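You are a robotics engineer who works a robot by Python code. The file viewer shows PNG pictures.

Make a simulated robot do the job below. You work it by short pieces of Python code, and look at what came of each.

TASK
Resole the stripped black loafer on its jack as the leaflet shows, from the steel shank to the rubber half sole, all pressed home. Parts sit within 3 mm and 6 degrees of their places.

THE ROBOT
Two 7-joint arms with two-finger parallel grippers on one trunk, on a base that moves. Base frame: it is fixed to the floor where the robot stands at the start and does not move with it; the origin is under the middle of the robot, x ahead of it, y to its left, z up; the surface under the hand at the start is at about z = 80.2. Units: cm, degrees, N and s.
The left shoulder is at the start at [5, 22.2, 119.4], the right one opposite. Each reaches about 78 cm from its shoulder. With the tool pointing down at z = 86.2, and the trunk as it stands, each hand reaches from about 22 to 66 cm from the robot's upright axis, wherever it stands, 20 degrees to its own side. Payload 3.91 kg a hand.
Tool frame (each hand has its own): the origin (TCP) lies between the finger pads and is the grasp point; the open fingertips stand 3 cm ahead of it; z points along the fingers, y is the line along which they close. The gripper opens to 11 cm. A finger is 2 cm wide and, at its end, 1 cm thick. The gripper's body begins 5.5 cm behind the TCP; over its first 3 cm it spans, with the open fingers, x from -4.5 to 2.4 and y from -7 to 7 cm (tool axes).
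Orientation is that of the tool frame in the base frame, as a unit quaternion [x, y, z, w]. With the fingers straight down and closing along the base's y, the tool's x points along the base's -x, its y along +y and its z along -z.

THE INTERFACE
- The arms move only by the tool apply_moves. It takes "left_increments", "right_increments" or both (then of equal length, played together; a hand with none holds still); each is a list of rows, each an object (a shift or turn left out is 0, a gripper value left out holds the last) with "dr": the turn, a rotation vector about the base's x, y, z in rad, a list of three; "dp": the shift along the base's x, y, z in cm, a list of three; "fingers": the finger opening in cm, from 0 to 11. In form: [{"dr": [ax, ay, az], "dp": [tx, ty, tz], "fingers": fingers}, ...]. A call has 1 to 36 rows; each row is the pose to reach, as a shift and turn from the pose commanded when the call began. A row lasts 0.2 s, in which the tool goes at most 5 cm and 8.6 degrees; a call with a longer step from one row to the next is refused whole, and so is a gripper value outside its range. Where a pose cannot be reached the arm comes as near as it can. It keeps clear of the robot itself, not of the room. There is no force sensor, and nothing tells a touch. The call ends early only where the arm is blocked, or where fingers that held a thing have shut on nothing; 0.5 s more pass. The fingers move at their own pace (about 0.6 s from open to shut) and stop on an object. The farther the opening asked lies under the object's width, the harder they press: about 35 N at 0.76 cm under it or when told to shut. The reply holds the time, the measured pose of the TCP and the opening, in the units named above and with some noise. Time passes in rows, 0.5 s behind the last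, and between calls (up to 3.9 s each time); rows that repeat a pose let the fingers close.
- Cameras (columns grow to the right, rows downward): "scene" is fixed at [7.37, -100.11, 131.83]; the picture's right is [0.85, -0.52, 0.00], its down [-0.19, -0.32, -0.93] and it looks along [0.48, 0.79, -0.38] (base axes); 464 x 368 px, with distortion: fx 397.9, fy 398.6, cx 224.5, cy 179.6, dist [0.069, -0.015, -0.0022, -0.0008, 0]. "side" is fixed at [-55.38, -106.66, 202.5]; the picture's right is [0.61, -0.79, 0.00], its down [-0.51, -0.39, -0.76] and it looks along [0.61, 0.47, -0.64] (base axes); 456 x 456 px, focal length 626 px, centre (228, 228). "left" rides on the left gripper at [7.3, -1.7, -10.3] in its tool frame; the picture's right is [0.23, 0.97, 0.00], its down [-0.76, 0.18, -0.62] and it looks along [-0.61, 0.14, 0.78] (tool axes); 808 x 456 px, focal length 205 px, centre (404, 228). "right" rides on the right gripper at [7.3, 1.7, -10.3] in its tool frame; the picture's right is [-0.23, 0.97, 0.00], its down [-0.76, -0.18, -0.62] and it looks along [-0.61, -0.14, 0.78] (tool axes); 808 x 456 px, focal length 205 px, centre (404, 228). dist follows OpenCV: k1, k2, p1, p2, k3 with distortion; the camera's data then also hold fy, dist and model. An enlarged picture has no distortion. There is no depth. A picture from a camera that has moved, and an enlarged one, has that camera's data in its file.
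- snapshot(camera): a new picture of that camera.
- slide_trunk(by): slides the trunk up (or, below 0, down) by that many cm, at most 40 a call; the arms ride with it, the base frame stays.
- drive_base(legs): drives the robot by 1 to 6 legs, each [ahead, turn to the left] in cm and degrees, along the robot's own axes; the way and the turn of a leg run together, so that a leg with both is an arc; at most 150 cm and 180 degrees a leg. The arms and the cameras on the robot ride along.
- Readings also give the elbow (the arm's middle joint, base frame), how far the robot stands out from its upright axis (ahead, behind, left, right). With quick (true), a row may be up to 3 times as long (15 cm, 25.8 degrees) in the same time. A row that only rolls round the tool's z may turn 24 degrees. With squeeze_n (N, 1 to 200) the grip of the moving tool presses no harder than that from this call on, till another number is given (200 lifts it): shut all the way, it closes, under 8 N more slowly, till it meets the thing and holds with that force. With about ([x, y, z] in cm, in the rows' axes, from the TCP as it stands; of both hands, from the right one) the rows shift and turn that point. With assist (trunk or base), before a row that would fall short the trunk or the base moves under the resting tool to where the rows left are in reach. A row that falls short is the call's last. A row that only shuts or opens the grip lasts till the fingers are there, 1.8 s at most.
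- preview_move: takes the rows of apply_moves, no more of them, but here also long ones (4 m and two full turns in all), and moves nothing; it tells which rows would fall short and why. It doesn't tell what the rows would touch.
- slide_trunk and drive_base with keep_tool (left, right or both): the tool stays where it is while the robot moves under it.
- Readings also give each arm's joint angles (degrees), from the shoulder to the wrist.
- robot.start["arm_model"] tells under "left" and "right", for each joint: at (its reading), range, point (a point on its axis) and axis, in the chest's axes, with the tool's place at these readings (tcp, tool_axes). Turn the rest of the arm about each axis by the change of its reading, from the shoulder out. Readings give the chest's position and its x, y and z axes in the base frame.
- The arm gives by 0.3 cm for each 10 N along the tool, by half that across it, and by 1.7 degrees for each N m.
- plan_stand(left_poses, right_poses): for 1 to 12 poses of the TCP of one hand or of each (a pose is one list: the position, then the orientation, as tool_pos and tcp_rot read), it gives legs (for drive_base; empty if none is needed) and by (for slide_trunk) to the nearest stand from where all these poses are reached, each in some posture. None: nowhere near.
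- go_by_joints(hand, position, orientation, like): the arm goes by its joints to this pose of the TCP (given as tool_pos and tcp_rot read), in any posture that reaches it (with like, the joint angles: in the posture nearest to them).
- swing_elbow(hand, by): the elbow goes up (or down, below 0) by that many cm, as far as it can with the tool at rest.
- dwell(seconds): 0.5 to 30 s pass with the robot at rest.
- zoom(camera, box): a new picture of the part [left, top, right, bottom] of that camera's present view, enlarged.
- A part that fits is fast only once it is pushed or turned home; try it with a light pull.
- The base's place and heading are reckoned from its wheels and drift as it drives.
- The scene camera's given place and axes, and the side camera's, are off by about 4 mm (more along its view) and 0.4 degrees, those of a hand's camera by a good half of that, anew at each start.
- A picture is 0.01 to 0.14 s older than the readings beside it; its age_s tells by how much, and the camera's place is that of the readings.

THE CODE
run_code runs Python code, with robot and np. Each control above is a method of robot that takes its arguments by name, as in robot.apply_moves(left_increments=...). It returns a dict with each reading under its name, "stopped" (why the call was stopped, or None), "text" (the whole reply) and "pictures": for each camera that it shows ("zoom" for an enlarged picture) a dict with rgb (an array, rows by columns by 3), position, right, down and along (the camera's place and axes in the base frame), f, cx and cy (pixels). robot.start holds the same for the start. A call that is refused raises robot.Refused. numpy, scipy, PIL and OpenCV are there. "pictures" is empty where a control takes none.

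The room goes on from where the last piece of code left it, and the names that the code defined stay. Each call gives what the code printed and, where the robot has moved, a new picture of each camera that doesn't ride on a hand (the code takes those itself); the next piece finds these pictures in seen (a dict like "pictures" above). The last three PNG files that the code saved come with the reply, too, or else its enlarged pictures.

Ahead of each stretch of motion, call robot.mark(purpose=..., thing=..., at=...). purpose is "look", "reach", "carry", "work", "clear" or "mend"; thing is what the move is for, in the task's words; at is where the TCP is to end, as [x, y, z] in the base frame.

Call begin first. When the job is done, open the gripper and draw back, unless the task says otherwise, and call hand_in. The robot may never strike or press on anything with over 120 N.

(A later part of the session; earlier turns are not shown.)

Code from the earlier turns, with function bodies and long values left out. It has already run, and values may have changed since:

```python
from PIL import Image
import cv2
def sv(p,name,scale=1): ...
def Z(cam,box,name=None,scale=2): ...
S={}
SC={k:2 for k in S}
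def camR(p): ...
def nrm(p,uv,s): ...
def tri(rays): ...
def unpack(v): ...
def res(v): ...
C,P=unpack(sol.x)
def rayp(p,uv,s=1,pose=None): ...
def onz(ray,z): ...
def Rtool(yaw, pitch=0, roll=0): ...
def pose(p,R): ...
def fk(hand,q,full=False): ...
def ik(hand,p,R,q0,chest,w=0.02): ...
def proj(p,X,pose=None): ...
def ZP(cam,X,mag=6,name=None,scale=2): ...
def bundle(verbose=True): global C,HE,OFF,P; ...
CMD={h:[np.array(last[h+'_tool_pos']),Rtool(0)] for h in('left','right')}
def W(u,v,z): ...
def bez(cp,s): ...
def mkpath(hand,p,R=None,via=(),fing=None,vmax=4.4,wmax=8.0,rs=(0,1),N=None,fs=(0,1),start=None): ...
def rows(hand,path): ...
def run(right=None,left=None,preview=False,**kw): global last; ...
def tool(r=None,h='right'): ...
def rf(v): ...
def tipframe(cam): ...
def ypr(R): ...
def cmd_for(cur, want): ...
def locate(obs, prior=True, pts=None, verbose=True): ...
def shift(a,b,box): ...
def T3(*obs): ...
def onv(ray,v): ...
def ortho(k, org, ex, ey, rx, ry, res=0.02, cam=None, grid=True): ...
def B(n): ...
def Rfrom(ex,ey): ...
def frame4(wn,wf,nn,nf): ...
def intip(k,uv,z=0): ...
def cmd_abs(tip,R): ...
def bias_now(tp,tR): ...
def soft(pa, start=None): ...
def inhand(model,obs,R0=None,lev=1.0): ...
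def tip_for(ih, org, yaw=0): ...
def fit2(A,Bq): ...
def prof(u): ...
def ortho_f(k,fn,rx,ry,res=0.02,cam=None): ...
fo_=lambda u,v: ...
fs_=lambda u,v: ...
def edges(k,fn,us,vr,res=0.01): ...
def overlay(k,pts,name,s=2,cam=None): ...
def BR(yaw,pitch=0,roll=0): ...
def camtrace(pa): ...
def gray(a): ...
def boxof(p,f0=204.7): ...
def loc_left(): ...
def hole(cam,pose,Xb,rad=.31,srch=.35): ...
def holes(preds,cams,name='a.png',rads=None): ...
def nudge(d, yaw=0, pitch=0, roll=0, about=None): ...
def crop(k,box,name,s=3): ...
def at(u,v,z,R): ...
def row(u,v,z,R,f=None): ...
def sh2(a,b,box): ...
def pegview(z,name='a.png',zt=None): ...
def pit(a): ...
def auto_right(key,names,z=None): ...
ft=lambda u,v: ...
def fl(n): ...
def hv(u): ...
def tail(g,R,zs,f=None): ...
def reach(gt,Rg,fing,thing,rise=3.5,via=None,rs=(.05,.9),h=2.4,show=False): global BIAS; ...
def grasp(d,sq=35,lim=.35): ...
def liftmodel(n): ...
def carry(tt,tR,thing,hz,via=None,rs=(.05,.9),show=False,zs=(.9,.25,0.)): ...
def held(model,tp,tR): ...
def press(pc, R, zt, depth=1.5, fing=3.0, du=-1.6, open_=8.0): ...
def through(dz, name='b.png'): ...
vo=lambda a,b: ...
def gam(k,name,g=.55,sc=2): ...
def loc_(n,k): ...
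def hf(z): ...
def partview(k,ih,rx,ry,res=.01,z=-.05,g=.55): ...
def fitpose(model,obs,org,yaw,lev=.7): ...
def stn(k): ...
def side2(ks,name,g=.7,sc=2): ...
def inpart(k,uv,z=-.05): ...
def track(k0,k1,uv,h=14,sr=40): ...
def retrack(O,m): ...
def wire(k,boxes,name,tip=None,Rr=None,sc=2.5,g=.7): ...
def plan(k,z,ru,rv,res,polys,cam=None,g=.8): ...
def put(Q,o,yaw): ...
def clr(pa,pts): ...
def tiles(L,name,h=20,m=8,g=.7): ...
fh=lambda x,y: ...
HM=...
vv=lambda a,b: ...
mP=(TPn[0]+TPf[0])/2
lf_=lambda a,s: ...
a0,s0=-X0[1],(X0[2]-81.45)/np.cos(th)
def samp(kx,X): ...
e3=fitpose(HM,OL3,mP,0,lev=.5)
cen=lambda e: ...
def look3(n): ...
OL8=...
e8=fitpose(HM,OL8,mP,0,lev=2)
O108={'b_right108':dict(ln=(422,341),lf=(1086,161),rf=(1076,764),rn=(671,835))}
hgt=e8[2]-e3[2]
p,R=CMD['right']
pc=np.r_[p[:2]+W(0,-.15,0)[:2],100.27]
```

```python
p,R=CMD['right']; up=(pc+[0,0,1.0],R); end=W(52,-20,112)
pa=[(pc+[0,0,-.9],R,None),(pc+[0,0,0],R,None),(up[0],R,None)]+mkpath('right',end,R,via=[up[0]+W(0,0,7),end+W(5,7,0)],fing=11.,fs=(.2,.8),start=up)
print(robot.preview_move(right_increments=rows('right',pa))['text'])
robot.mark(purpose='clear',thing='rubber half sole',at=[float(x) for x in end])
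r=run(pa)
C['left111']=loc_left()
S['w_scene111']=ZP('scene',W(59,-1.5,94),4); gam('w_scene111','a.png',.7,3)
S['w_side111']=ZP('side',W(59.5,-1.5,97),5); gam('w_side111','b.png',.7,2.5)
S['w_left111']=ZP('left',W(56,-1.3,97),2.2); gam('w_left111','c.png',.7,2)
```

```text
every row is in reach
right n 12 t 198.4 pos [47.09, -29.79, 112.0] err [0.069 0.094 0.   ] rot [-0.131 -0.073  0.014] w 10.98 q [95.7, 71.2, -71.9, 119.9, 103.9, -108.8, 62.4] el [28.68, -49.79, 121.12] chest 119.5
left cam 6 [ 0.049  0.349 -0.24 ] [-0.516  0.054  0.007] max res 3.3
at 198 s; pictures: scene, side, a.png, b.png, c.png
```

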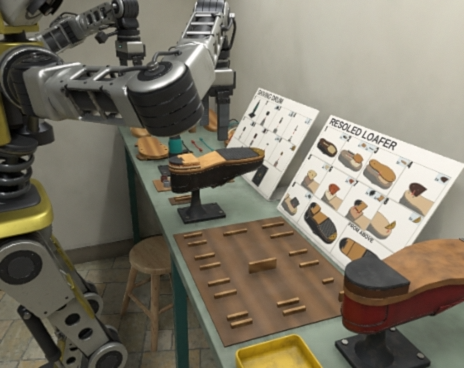

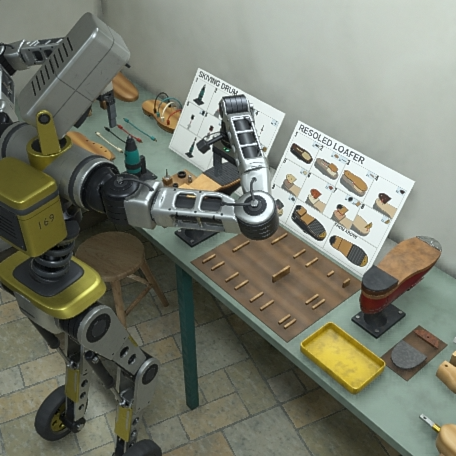

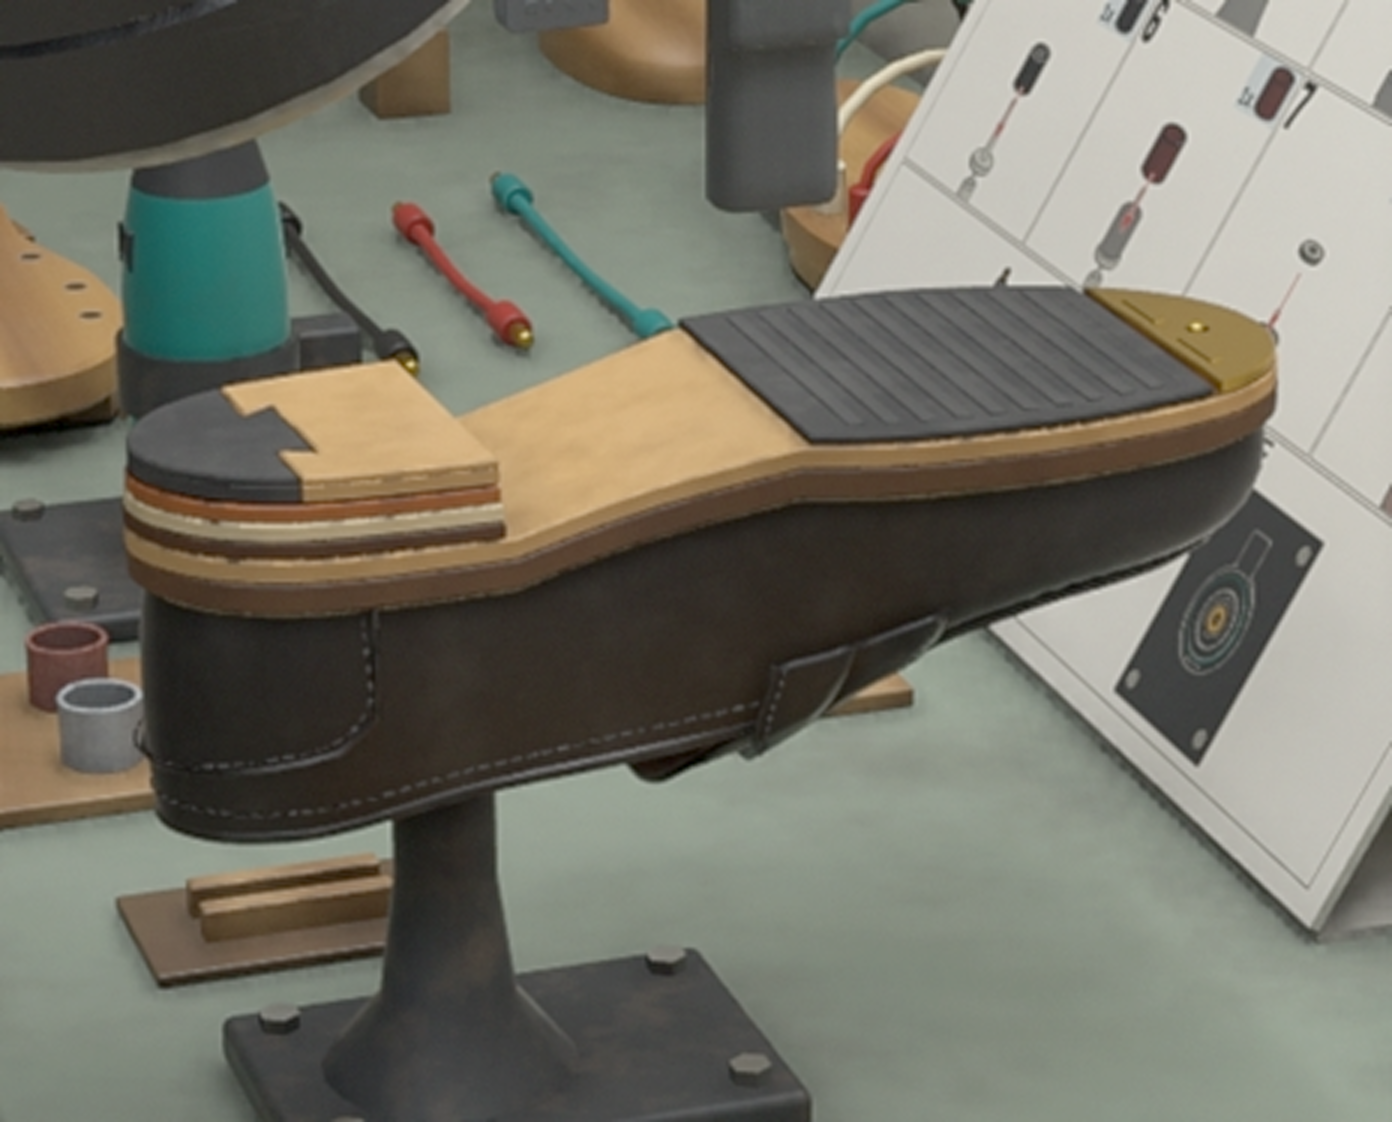

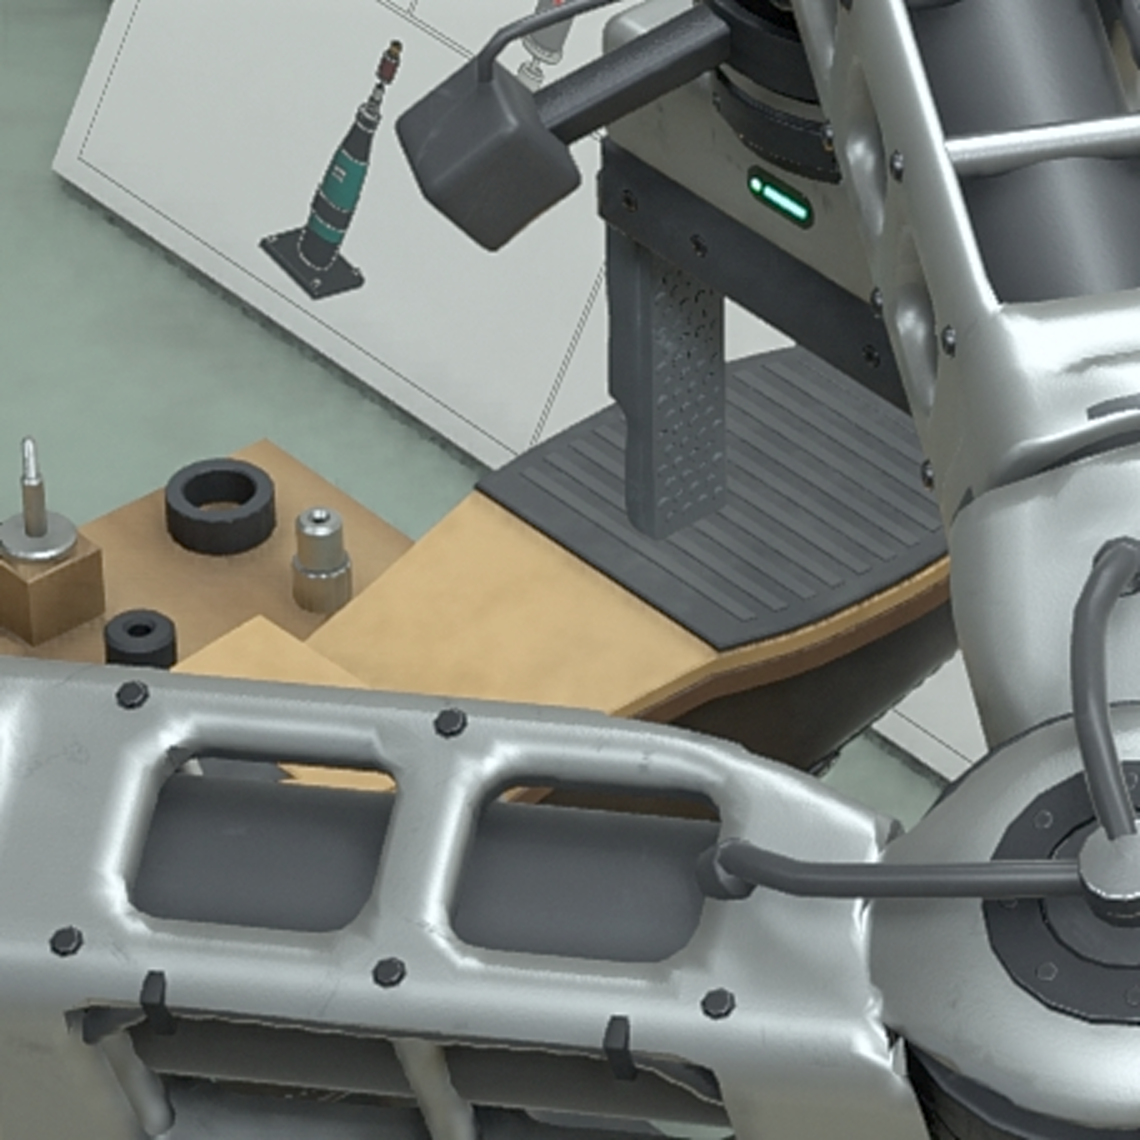

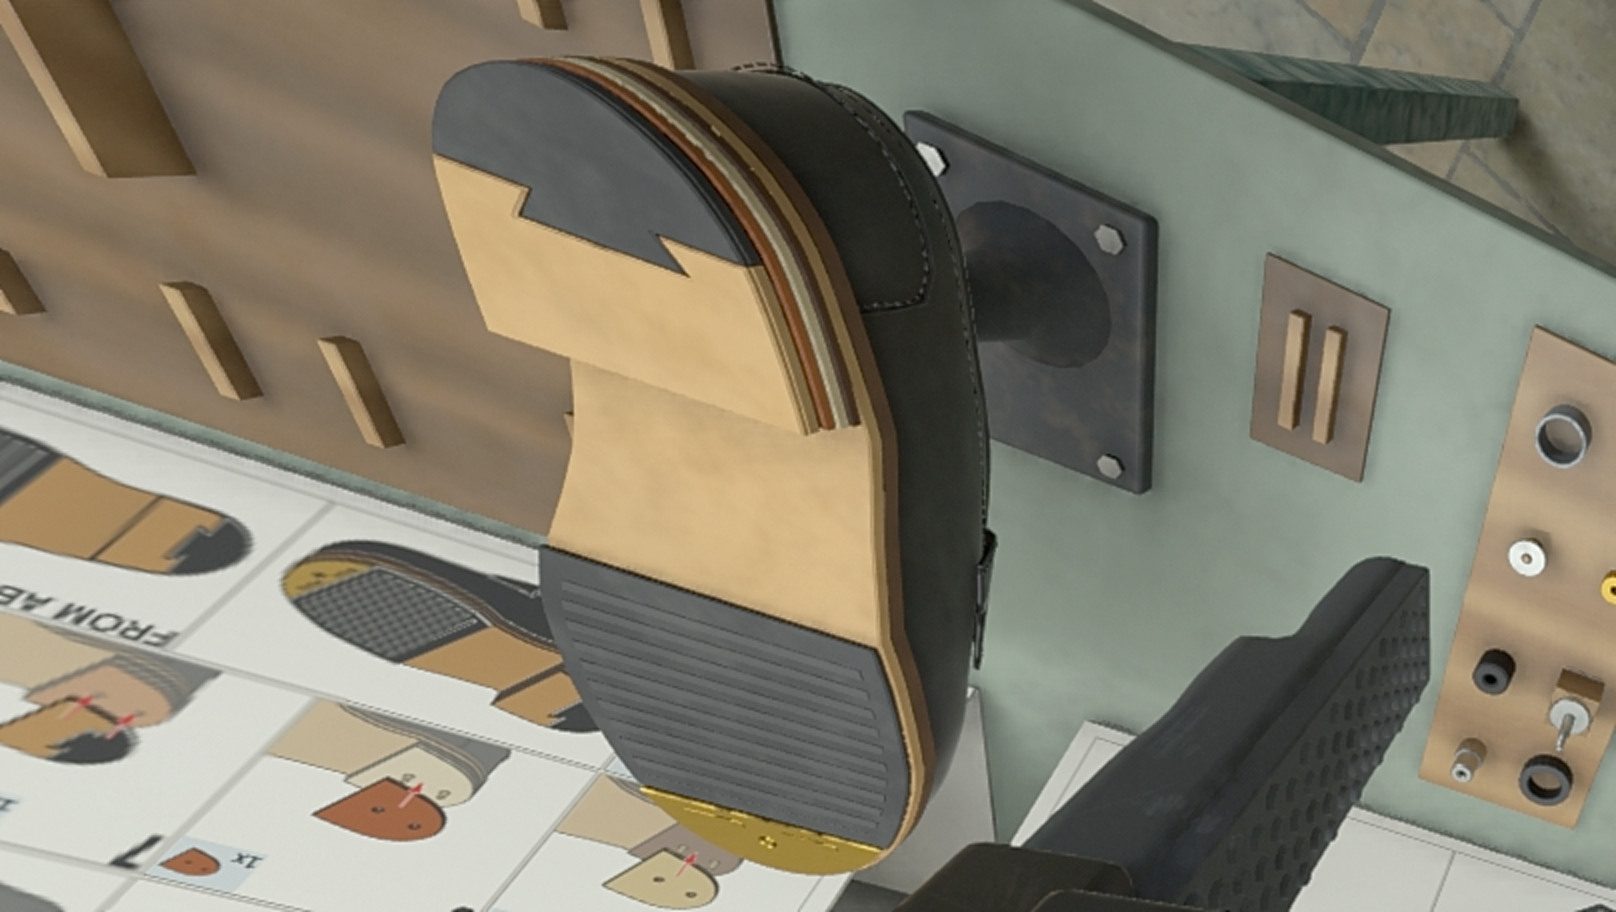

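```python
S['t_scene112']=ZP('scene',W(66.2,-1.3,97.2),7.5); SC['t_scene112']=3
for n,uv in dict(ln=(358,658),lf=(117,438),rib=(437,628),pcorner=(1128,560),strap=(615,985)).items(): print('moved px since release',n,np.array(track('t_scene109','t_scene112',uv,8,10))-uv)
e9=fitpose(HM,{'t_left109':dict(ln=(330,64),lf=(1139,313),rn=(575,639)),'t_scene109':dict(ln=(357,655),lf=(112,436),rn=(1112,563))},mP,0,lev=.5); print('half sole centre',cen(e9),'aim (64.82,-1.14), yaw 0.6')
real=plan('w_left111',97.38,(45,73.6),(-7,4.6),.02,[])
sc_=1.958; pu,pv_=71.06,-1.38
leaf=ortho_f('l_side105',lambda u,v:lf_(a0+(u-pu)/sc_,s0+(v-pv_-np.radians(.3)*(u-pu))/sc_),(45,73.6),(-7,4.6),.02)
Image.fromarray(np.vstack([real,((real.astype(float)+leaf)/2).astype(np.uint8)])).save('a.png')
S['b_scene112']=ZP('scene',W(49,-1,97.3),10); gam('b_scene112','b.png',.7)
a_=robot.start['pictures']['side']['rgb']; b_=robot.snapshot(camera='side')['pictures']['side']['rgb']
Image.fromarray(cv2.resize(np.hstack([a_,b_]),None,fx=2,fy=2,interpolation=cv2.INTER_CUBIC)).save('c.png')
```

```text
moved px since release ln [-2.094 -0.02 ]
moved px since release lf [-2.089 -0.268]
moved px since release rib [-4.856 -3.851]
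moved px since release pcorner [-0.89  -0.513]
moved px since release strap [-0.377 -0.075]
off uvz [-0.158  0.023  0.02 ] roll/nose-down/yaw [-0.215 -0.261  1.077] res [('ln', 1.1), ('lf', 1.1), ('rn', 1.7), ('ln', 3.2), ('lf', 2.9), ('rn', 4.5)]
half sole centre [64.845 -1.111] aim (64.82,-1.14), yaw 0.6
at 198 s; pictures: a.png, b.png, c.png
```

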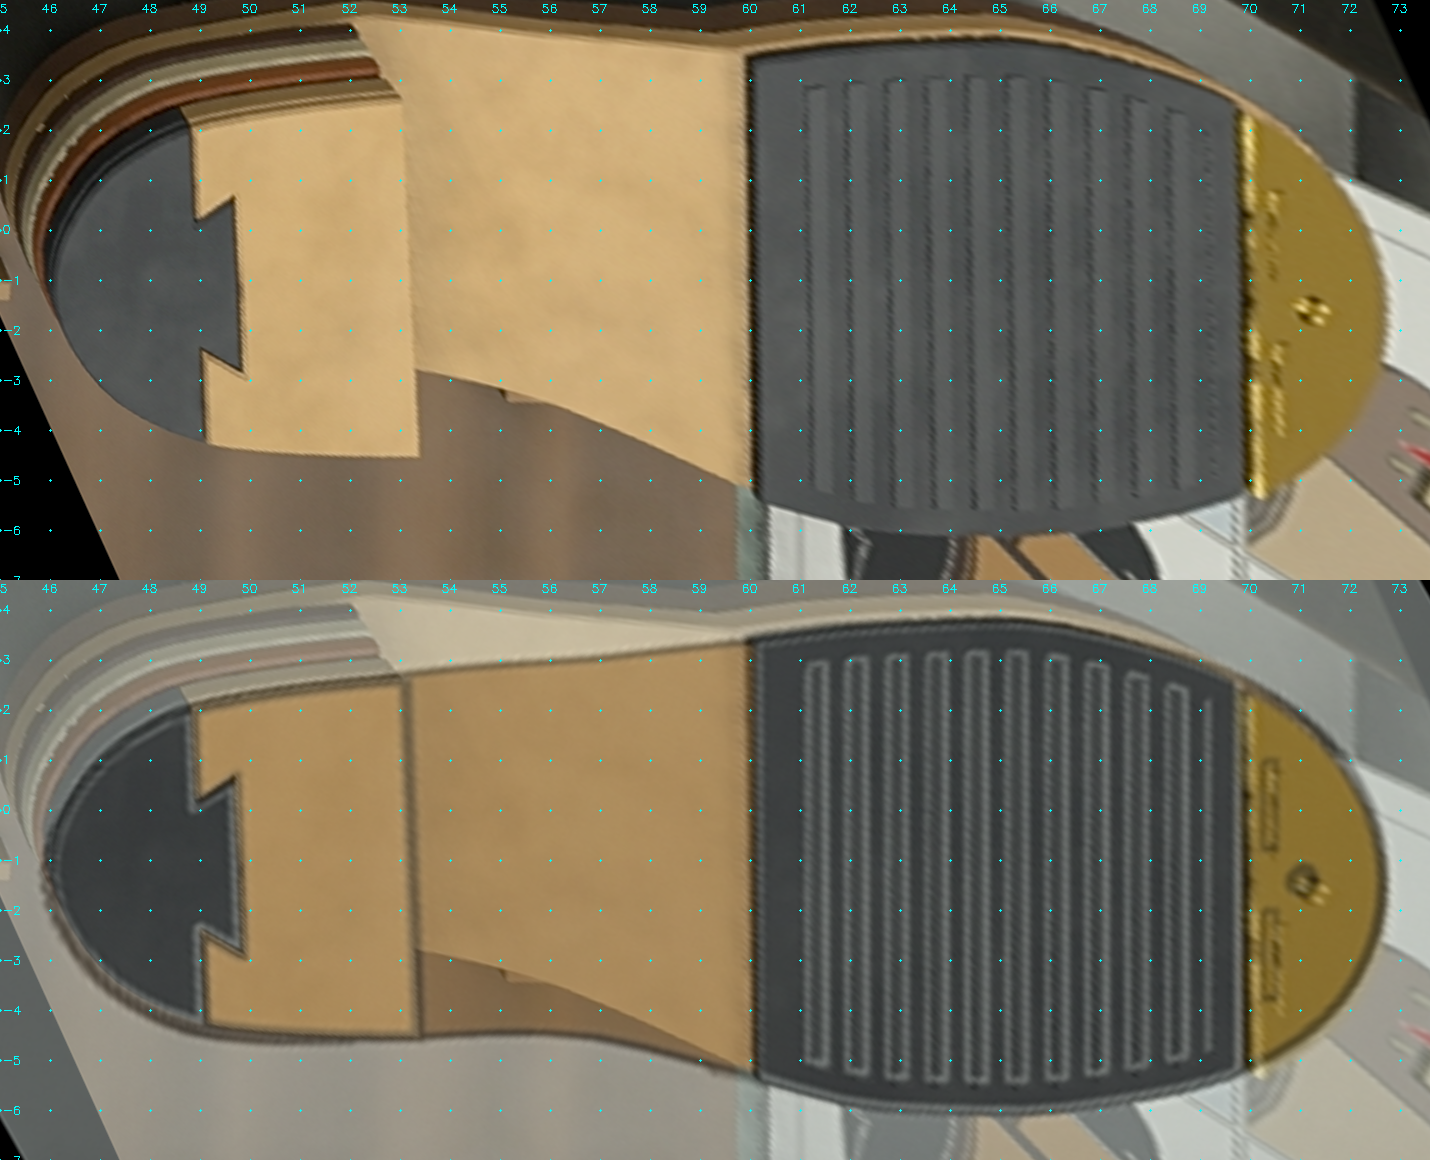

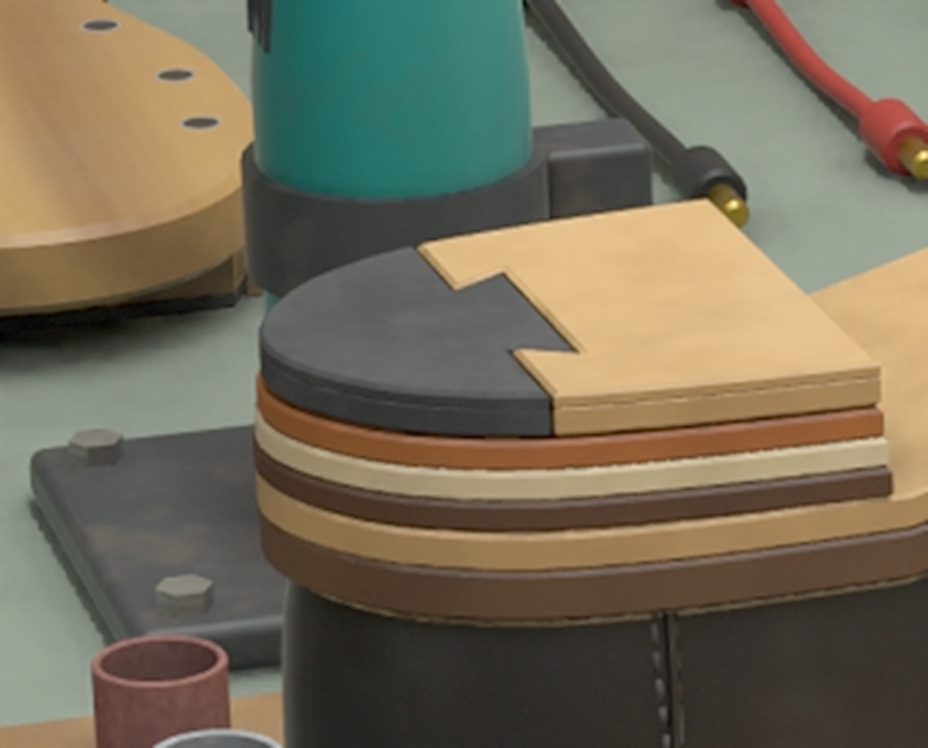

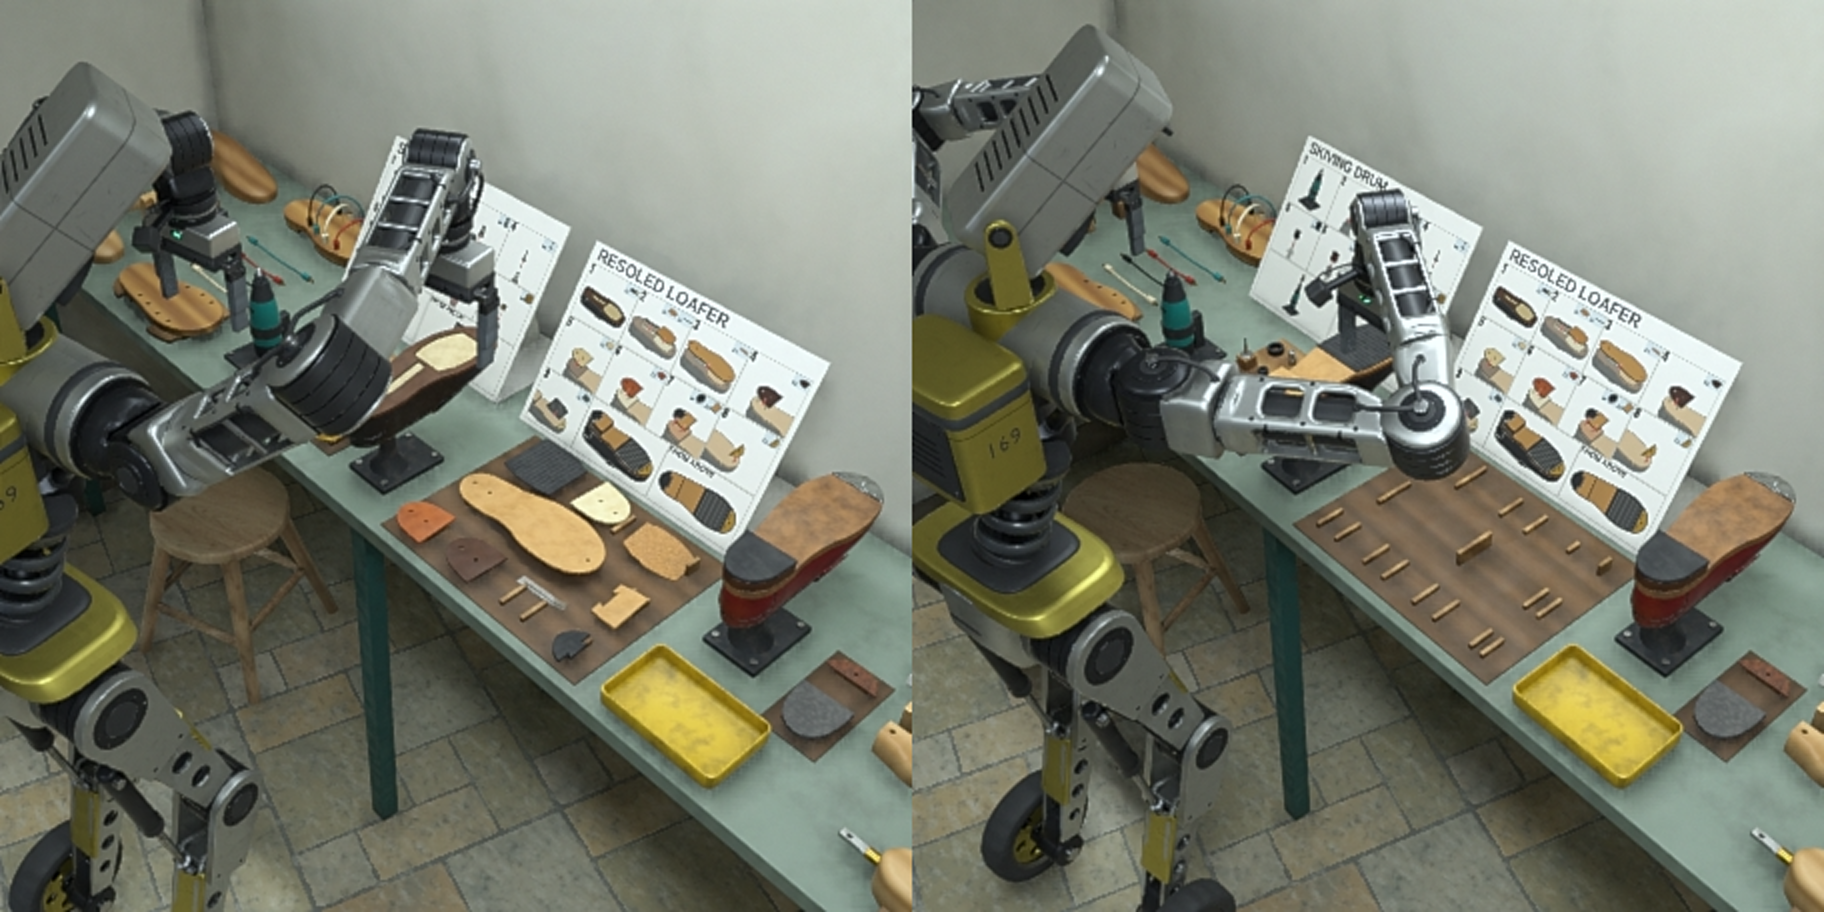

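```python
import types
names=[k for k,v in globals().items() if not k.startswith('_')]
print([k for k in names if isinstance(globals()[k],types.FunctionType)])
print([k for k in names if not isinstance(globals()[k],types.FunctionType)])
from PIL import Image
for c in ['scene','side','right']:
    r=robot.snapshot(camera=c)
    Image.fromarray(r['pictures'][c]['rgb']).save(f'fin_{c}.png')
print(r['text'])
```

```text
['sv', 'Z', 'least_squares', 'camR', 'nrm', 'tri', 'unpack', 'res', 'rayp', 'onz', 'Rtool', 'pose', 'fk', 'ik', 'proj', 'ZP', 'stn', 'bundle', 'W', 'bez', 'mkpath', 'rows', 'run', 'tool', 'rf', 'tipframe', 'ypr', 'cmd_for', 'locate', 'shift', 'T3', 'onv', 'ortho', 'B', 'Rfrom', 'frame4', 'intip', 'cmd_abs', 'bias_now', 'soft', 'inhand', 'tip_for', 'fit2', 'prof', 'ortho_f', 'fo_', 'fs_', 'edges', 'fn', 'overlay', 'BR', 'camtrace', 'gaussian_filter', 'map_coordinates', 'gray', 'boxof', 'loc_left', 'hole', 'holes', 'nudge', 'crop', 'at', 'row', 'sh2', 'pegview', 'pit', 'auto_right', 'ft', 'fl', 'hv', 'tail', 'reach', 'grasp', 'liftmodel', 'carry', 'held', 'press', 'through', 'vo', 'f', 'vv', 'gam', 'loc_', 'hf', 'partview', 'fitpose', 'side2', 'inpart', 'track', 'retrack', 'wire', 'plan', 'put', 'clr', 'tiles', 'gaussian_filter1d', 'fh', 'lf_', 'samp', 'find_peaks', 'cen', 'look3']
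['robot', 'np', 'seen', 'Image', 'cv2', 'z1', 'z2', 'z3', 'z', 'a', 'b', 'c', 'L0', 'R0', 'S', 'Rot', 'SC', 'k', 'OBS', 'CAM0', 'ps', 'ob', 'd', 'n', 'uv', 'names', 'cams', 'P0', 'v0', 'sol', 'C', 'P', 'r', 'i', 'o', 'toe', 'KP', 'AM', 'q0', 'nm', 'st', 'q', 'el', 'seed', 'T0', 'R0t', 'lab', 'p', 'last', 's', 'LEVEL', 'lil_matrix', 'HE', 'OFF', 'ang', 'UV', 'comb', 'CMD', 'GRIP', 'LOG', 'g', 'pr', 'pl', 'T', 'Rt', 'Rtc', 'Rs', 'fo', 'CF', 'tp', 'tR', 'TIP', 'R', 'o4', 'c4', 'Rp', 'zs', 'tgt', 'hov', 'p0', 'pa', 'over', 'cw', 'cn', 'ex', 'ey', 'ez', 'rw', 'ims', 'ck', 'Rg', 'gt', 'up', 'M', 'CK', 'BIAS', 'RB', 'RF', 'ih', 'ro', 'rex', 'rey', 'rez', 'rc', 'tt', 'tRr', 'R0_', 'X', 'R2', 'h1', 'h2', 'h3', 'pg', 'th', 'R2d', 't2d', 'us', 'cp', 'g_', 'gb', 'CNT', 'LREF', 'how', 'ry', 'CL', 'pr_', 'H', 'p1_', 'p2_', 'p3_', 'Rv', 'pv0', 'pv1', 'pv2', 'R1', 'LF', 'th_', 't2', 'cs', 't_', 'HY', 'BM', 'HB', 'hh', 'im', 'pc', 'LM', 'R_', 'inspect', 'pv', 'ph', 'Rh', 'ch', 'gc', 'y', 'q7', 'e', 'RBX', 'RM', 'cam', 'tx', 'pG', 'RG', 'pq', 'LBX', 'TM', 'eR', 'OL', 'YL', 'eL', 'dz', 'O76', 'tipn', 'bx', 'gP', 'RP', 'PM', 'PBX', 't', 'O86', 'ih86', 'out', 'ih_', 'PO', 'OP', 'YP', 'body', 'plate', 'O88', 'eP', 'ds', 'dzz', 'im2', 'hu', 'LP', 'x', 'Q', 'xs', 'guessR', 'guessL', 'HO', 'm', 'b_', 'fing', 'body2', 'SBX', 'HM', 'O96', 'OH', 'YH', 'Rw', 'hs', 'allp', 'c1', 'c2', 'O99', 'TPn', 'TPf', 'mP', 'yP', 'eH', 'poly', 'O100', 'O103', 'TK', 'kk', 'ob_', 'db', 'nrm_', 'X0', 'a0', 's0', 'aa', 'gq', 'pk', 'dk', 'OL3', 'e3', 'OL7', 'e7', 'e8', 'OL8', 'O108', 'hgt', 'end', 'e9', 'real', 'sc_', 'pu', 'pv_', 'leaf', 'a_', 'types']
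taken
at 198 s; pictures: fin_scene.png, fin_side.png, fin_right.png
```

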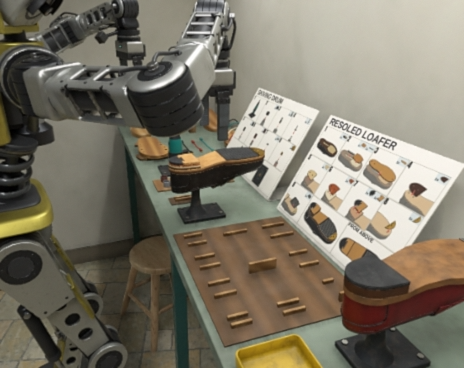

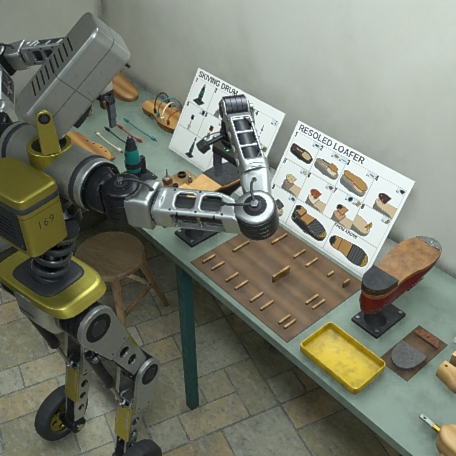

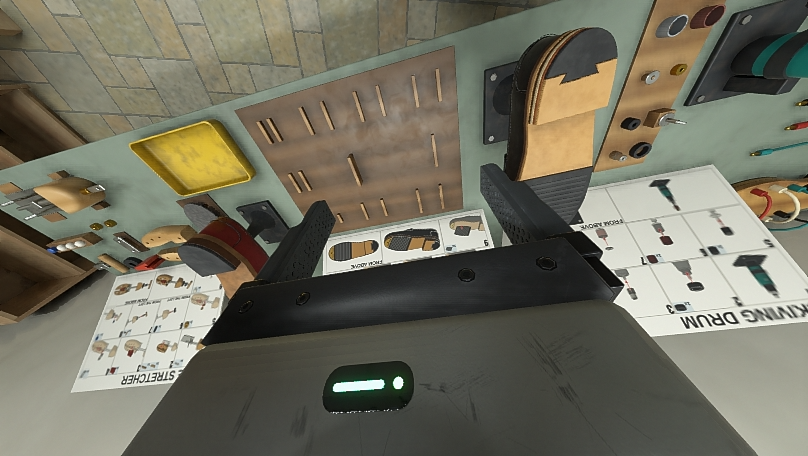

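```python
for nm_,c,bx_ in [('a','scene',[160,120,280,215]),('b','side',[265,115,425,275]),('c','scene',[275,110,464,270])]:
    r=robot.zoom(camera=c,box=bx_)
    im_=Image.fromarray(r['pictures']['zoom']['rgb'])
    im_=im_.resize((im_.width*2,im_.height*2),Image.LANCZOS)
    im_.save(f'finz_{nm_}.png')
```

```text
at 198 s; pictures: finz_a.png, finz_b.png, finz_c.png
```

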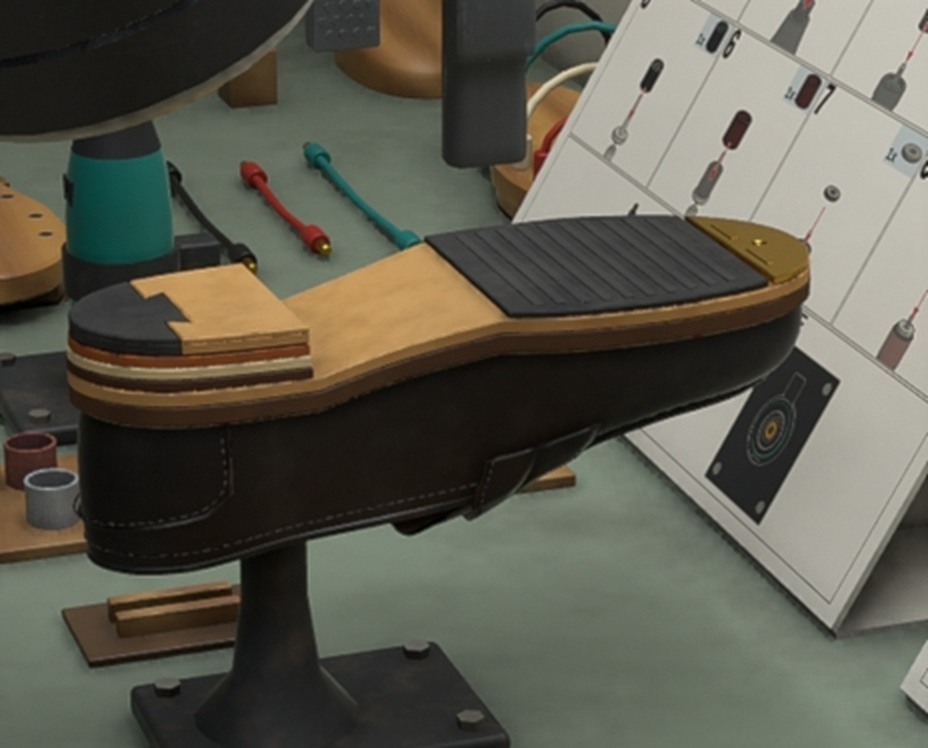

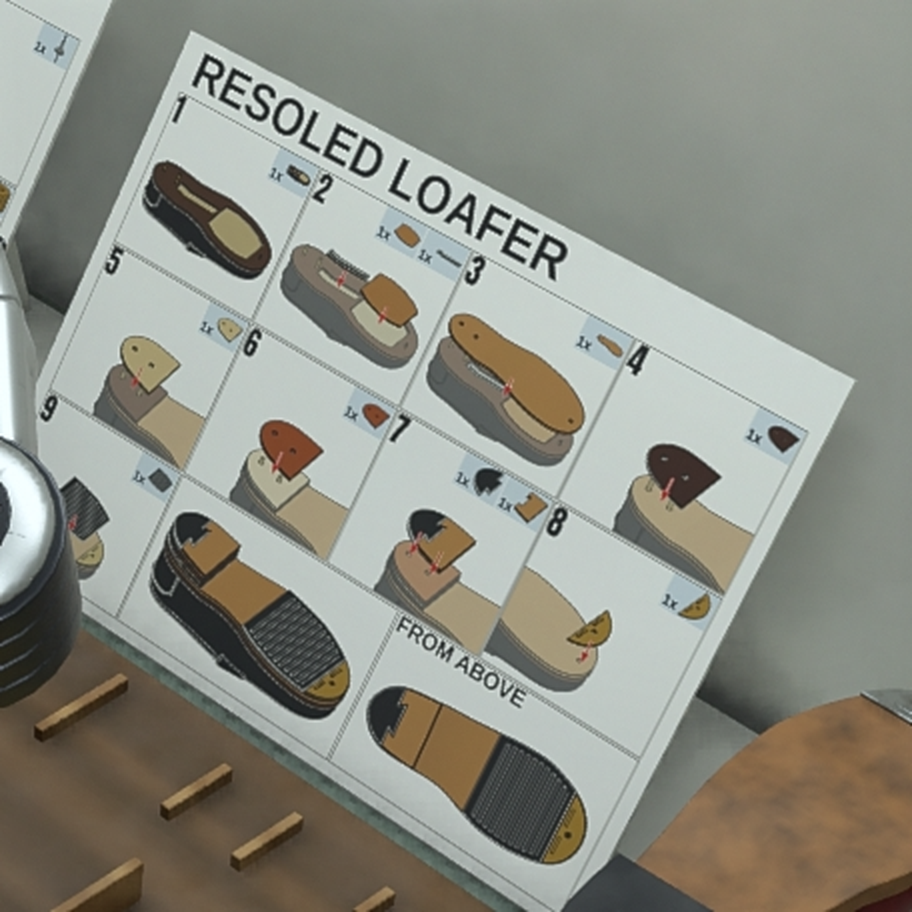

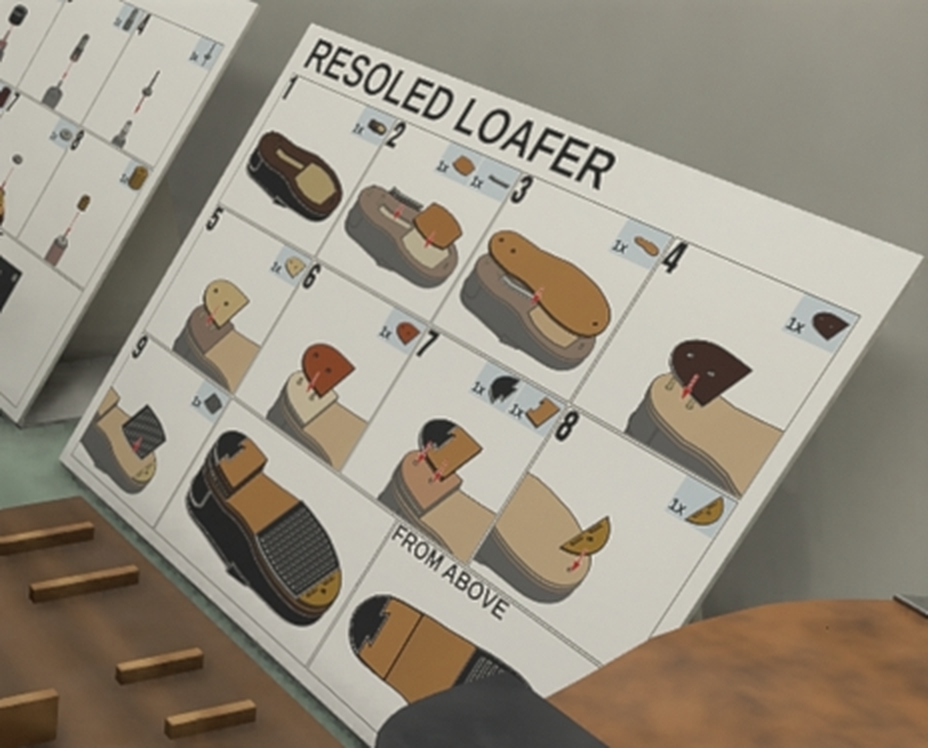

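Request:
hand_in()

```text
Handed in.
```

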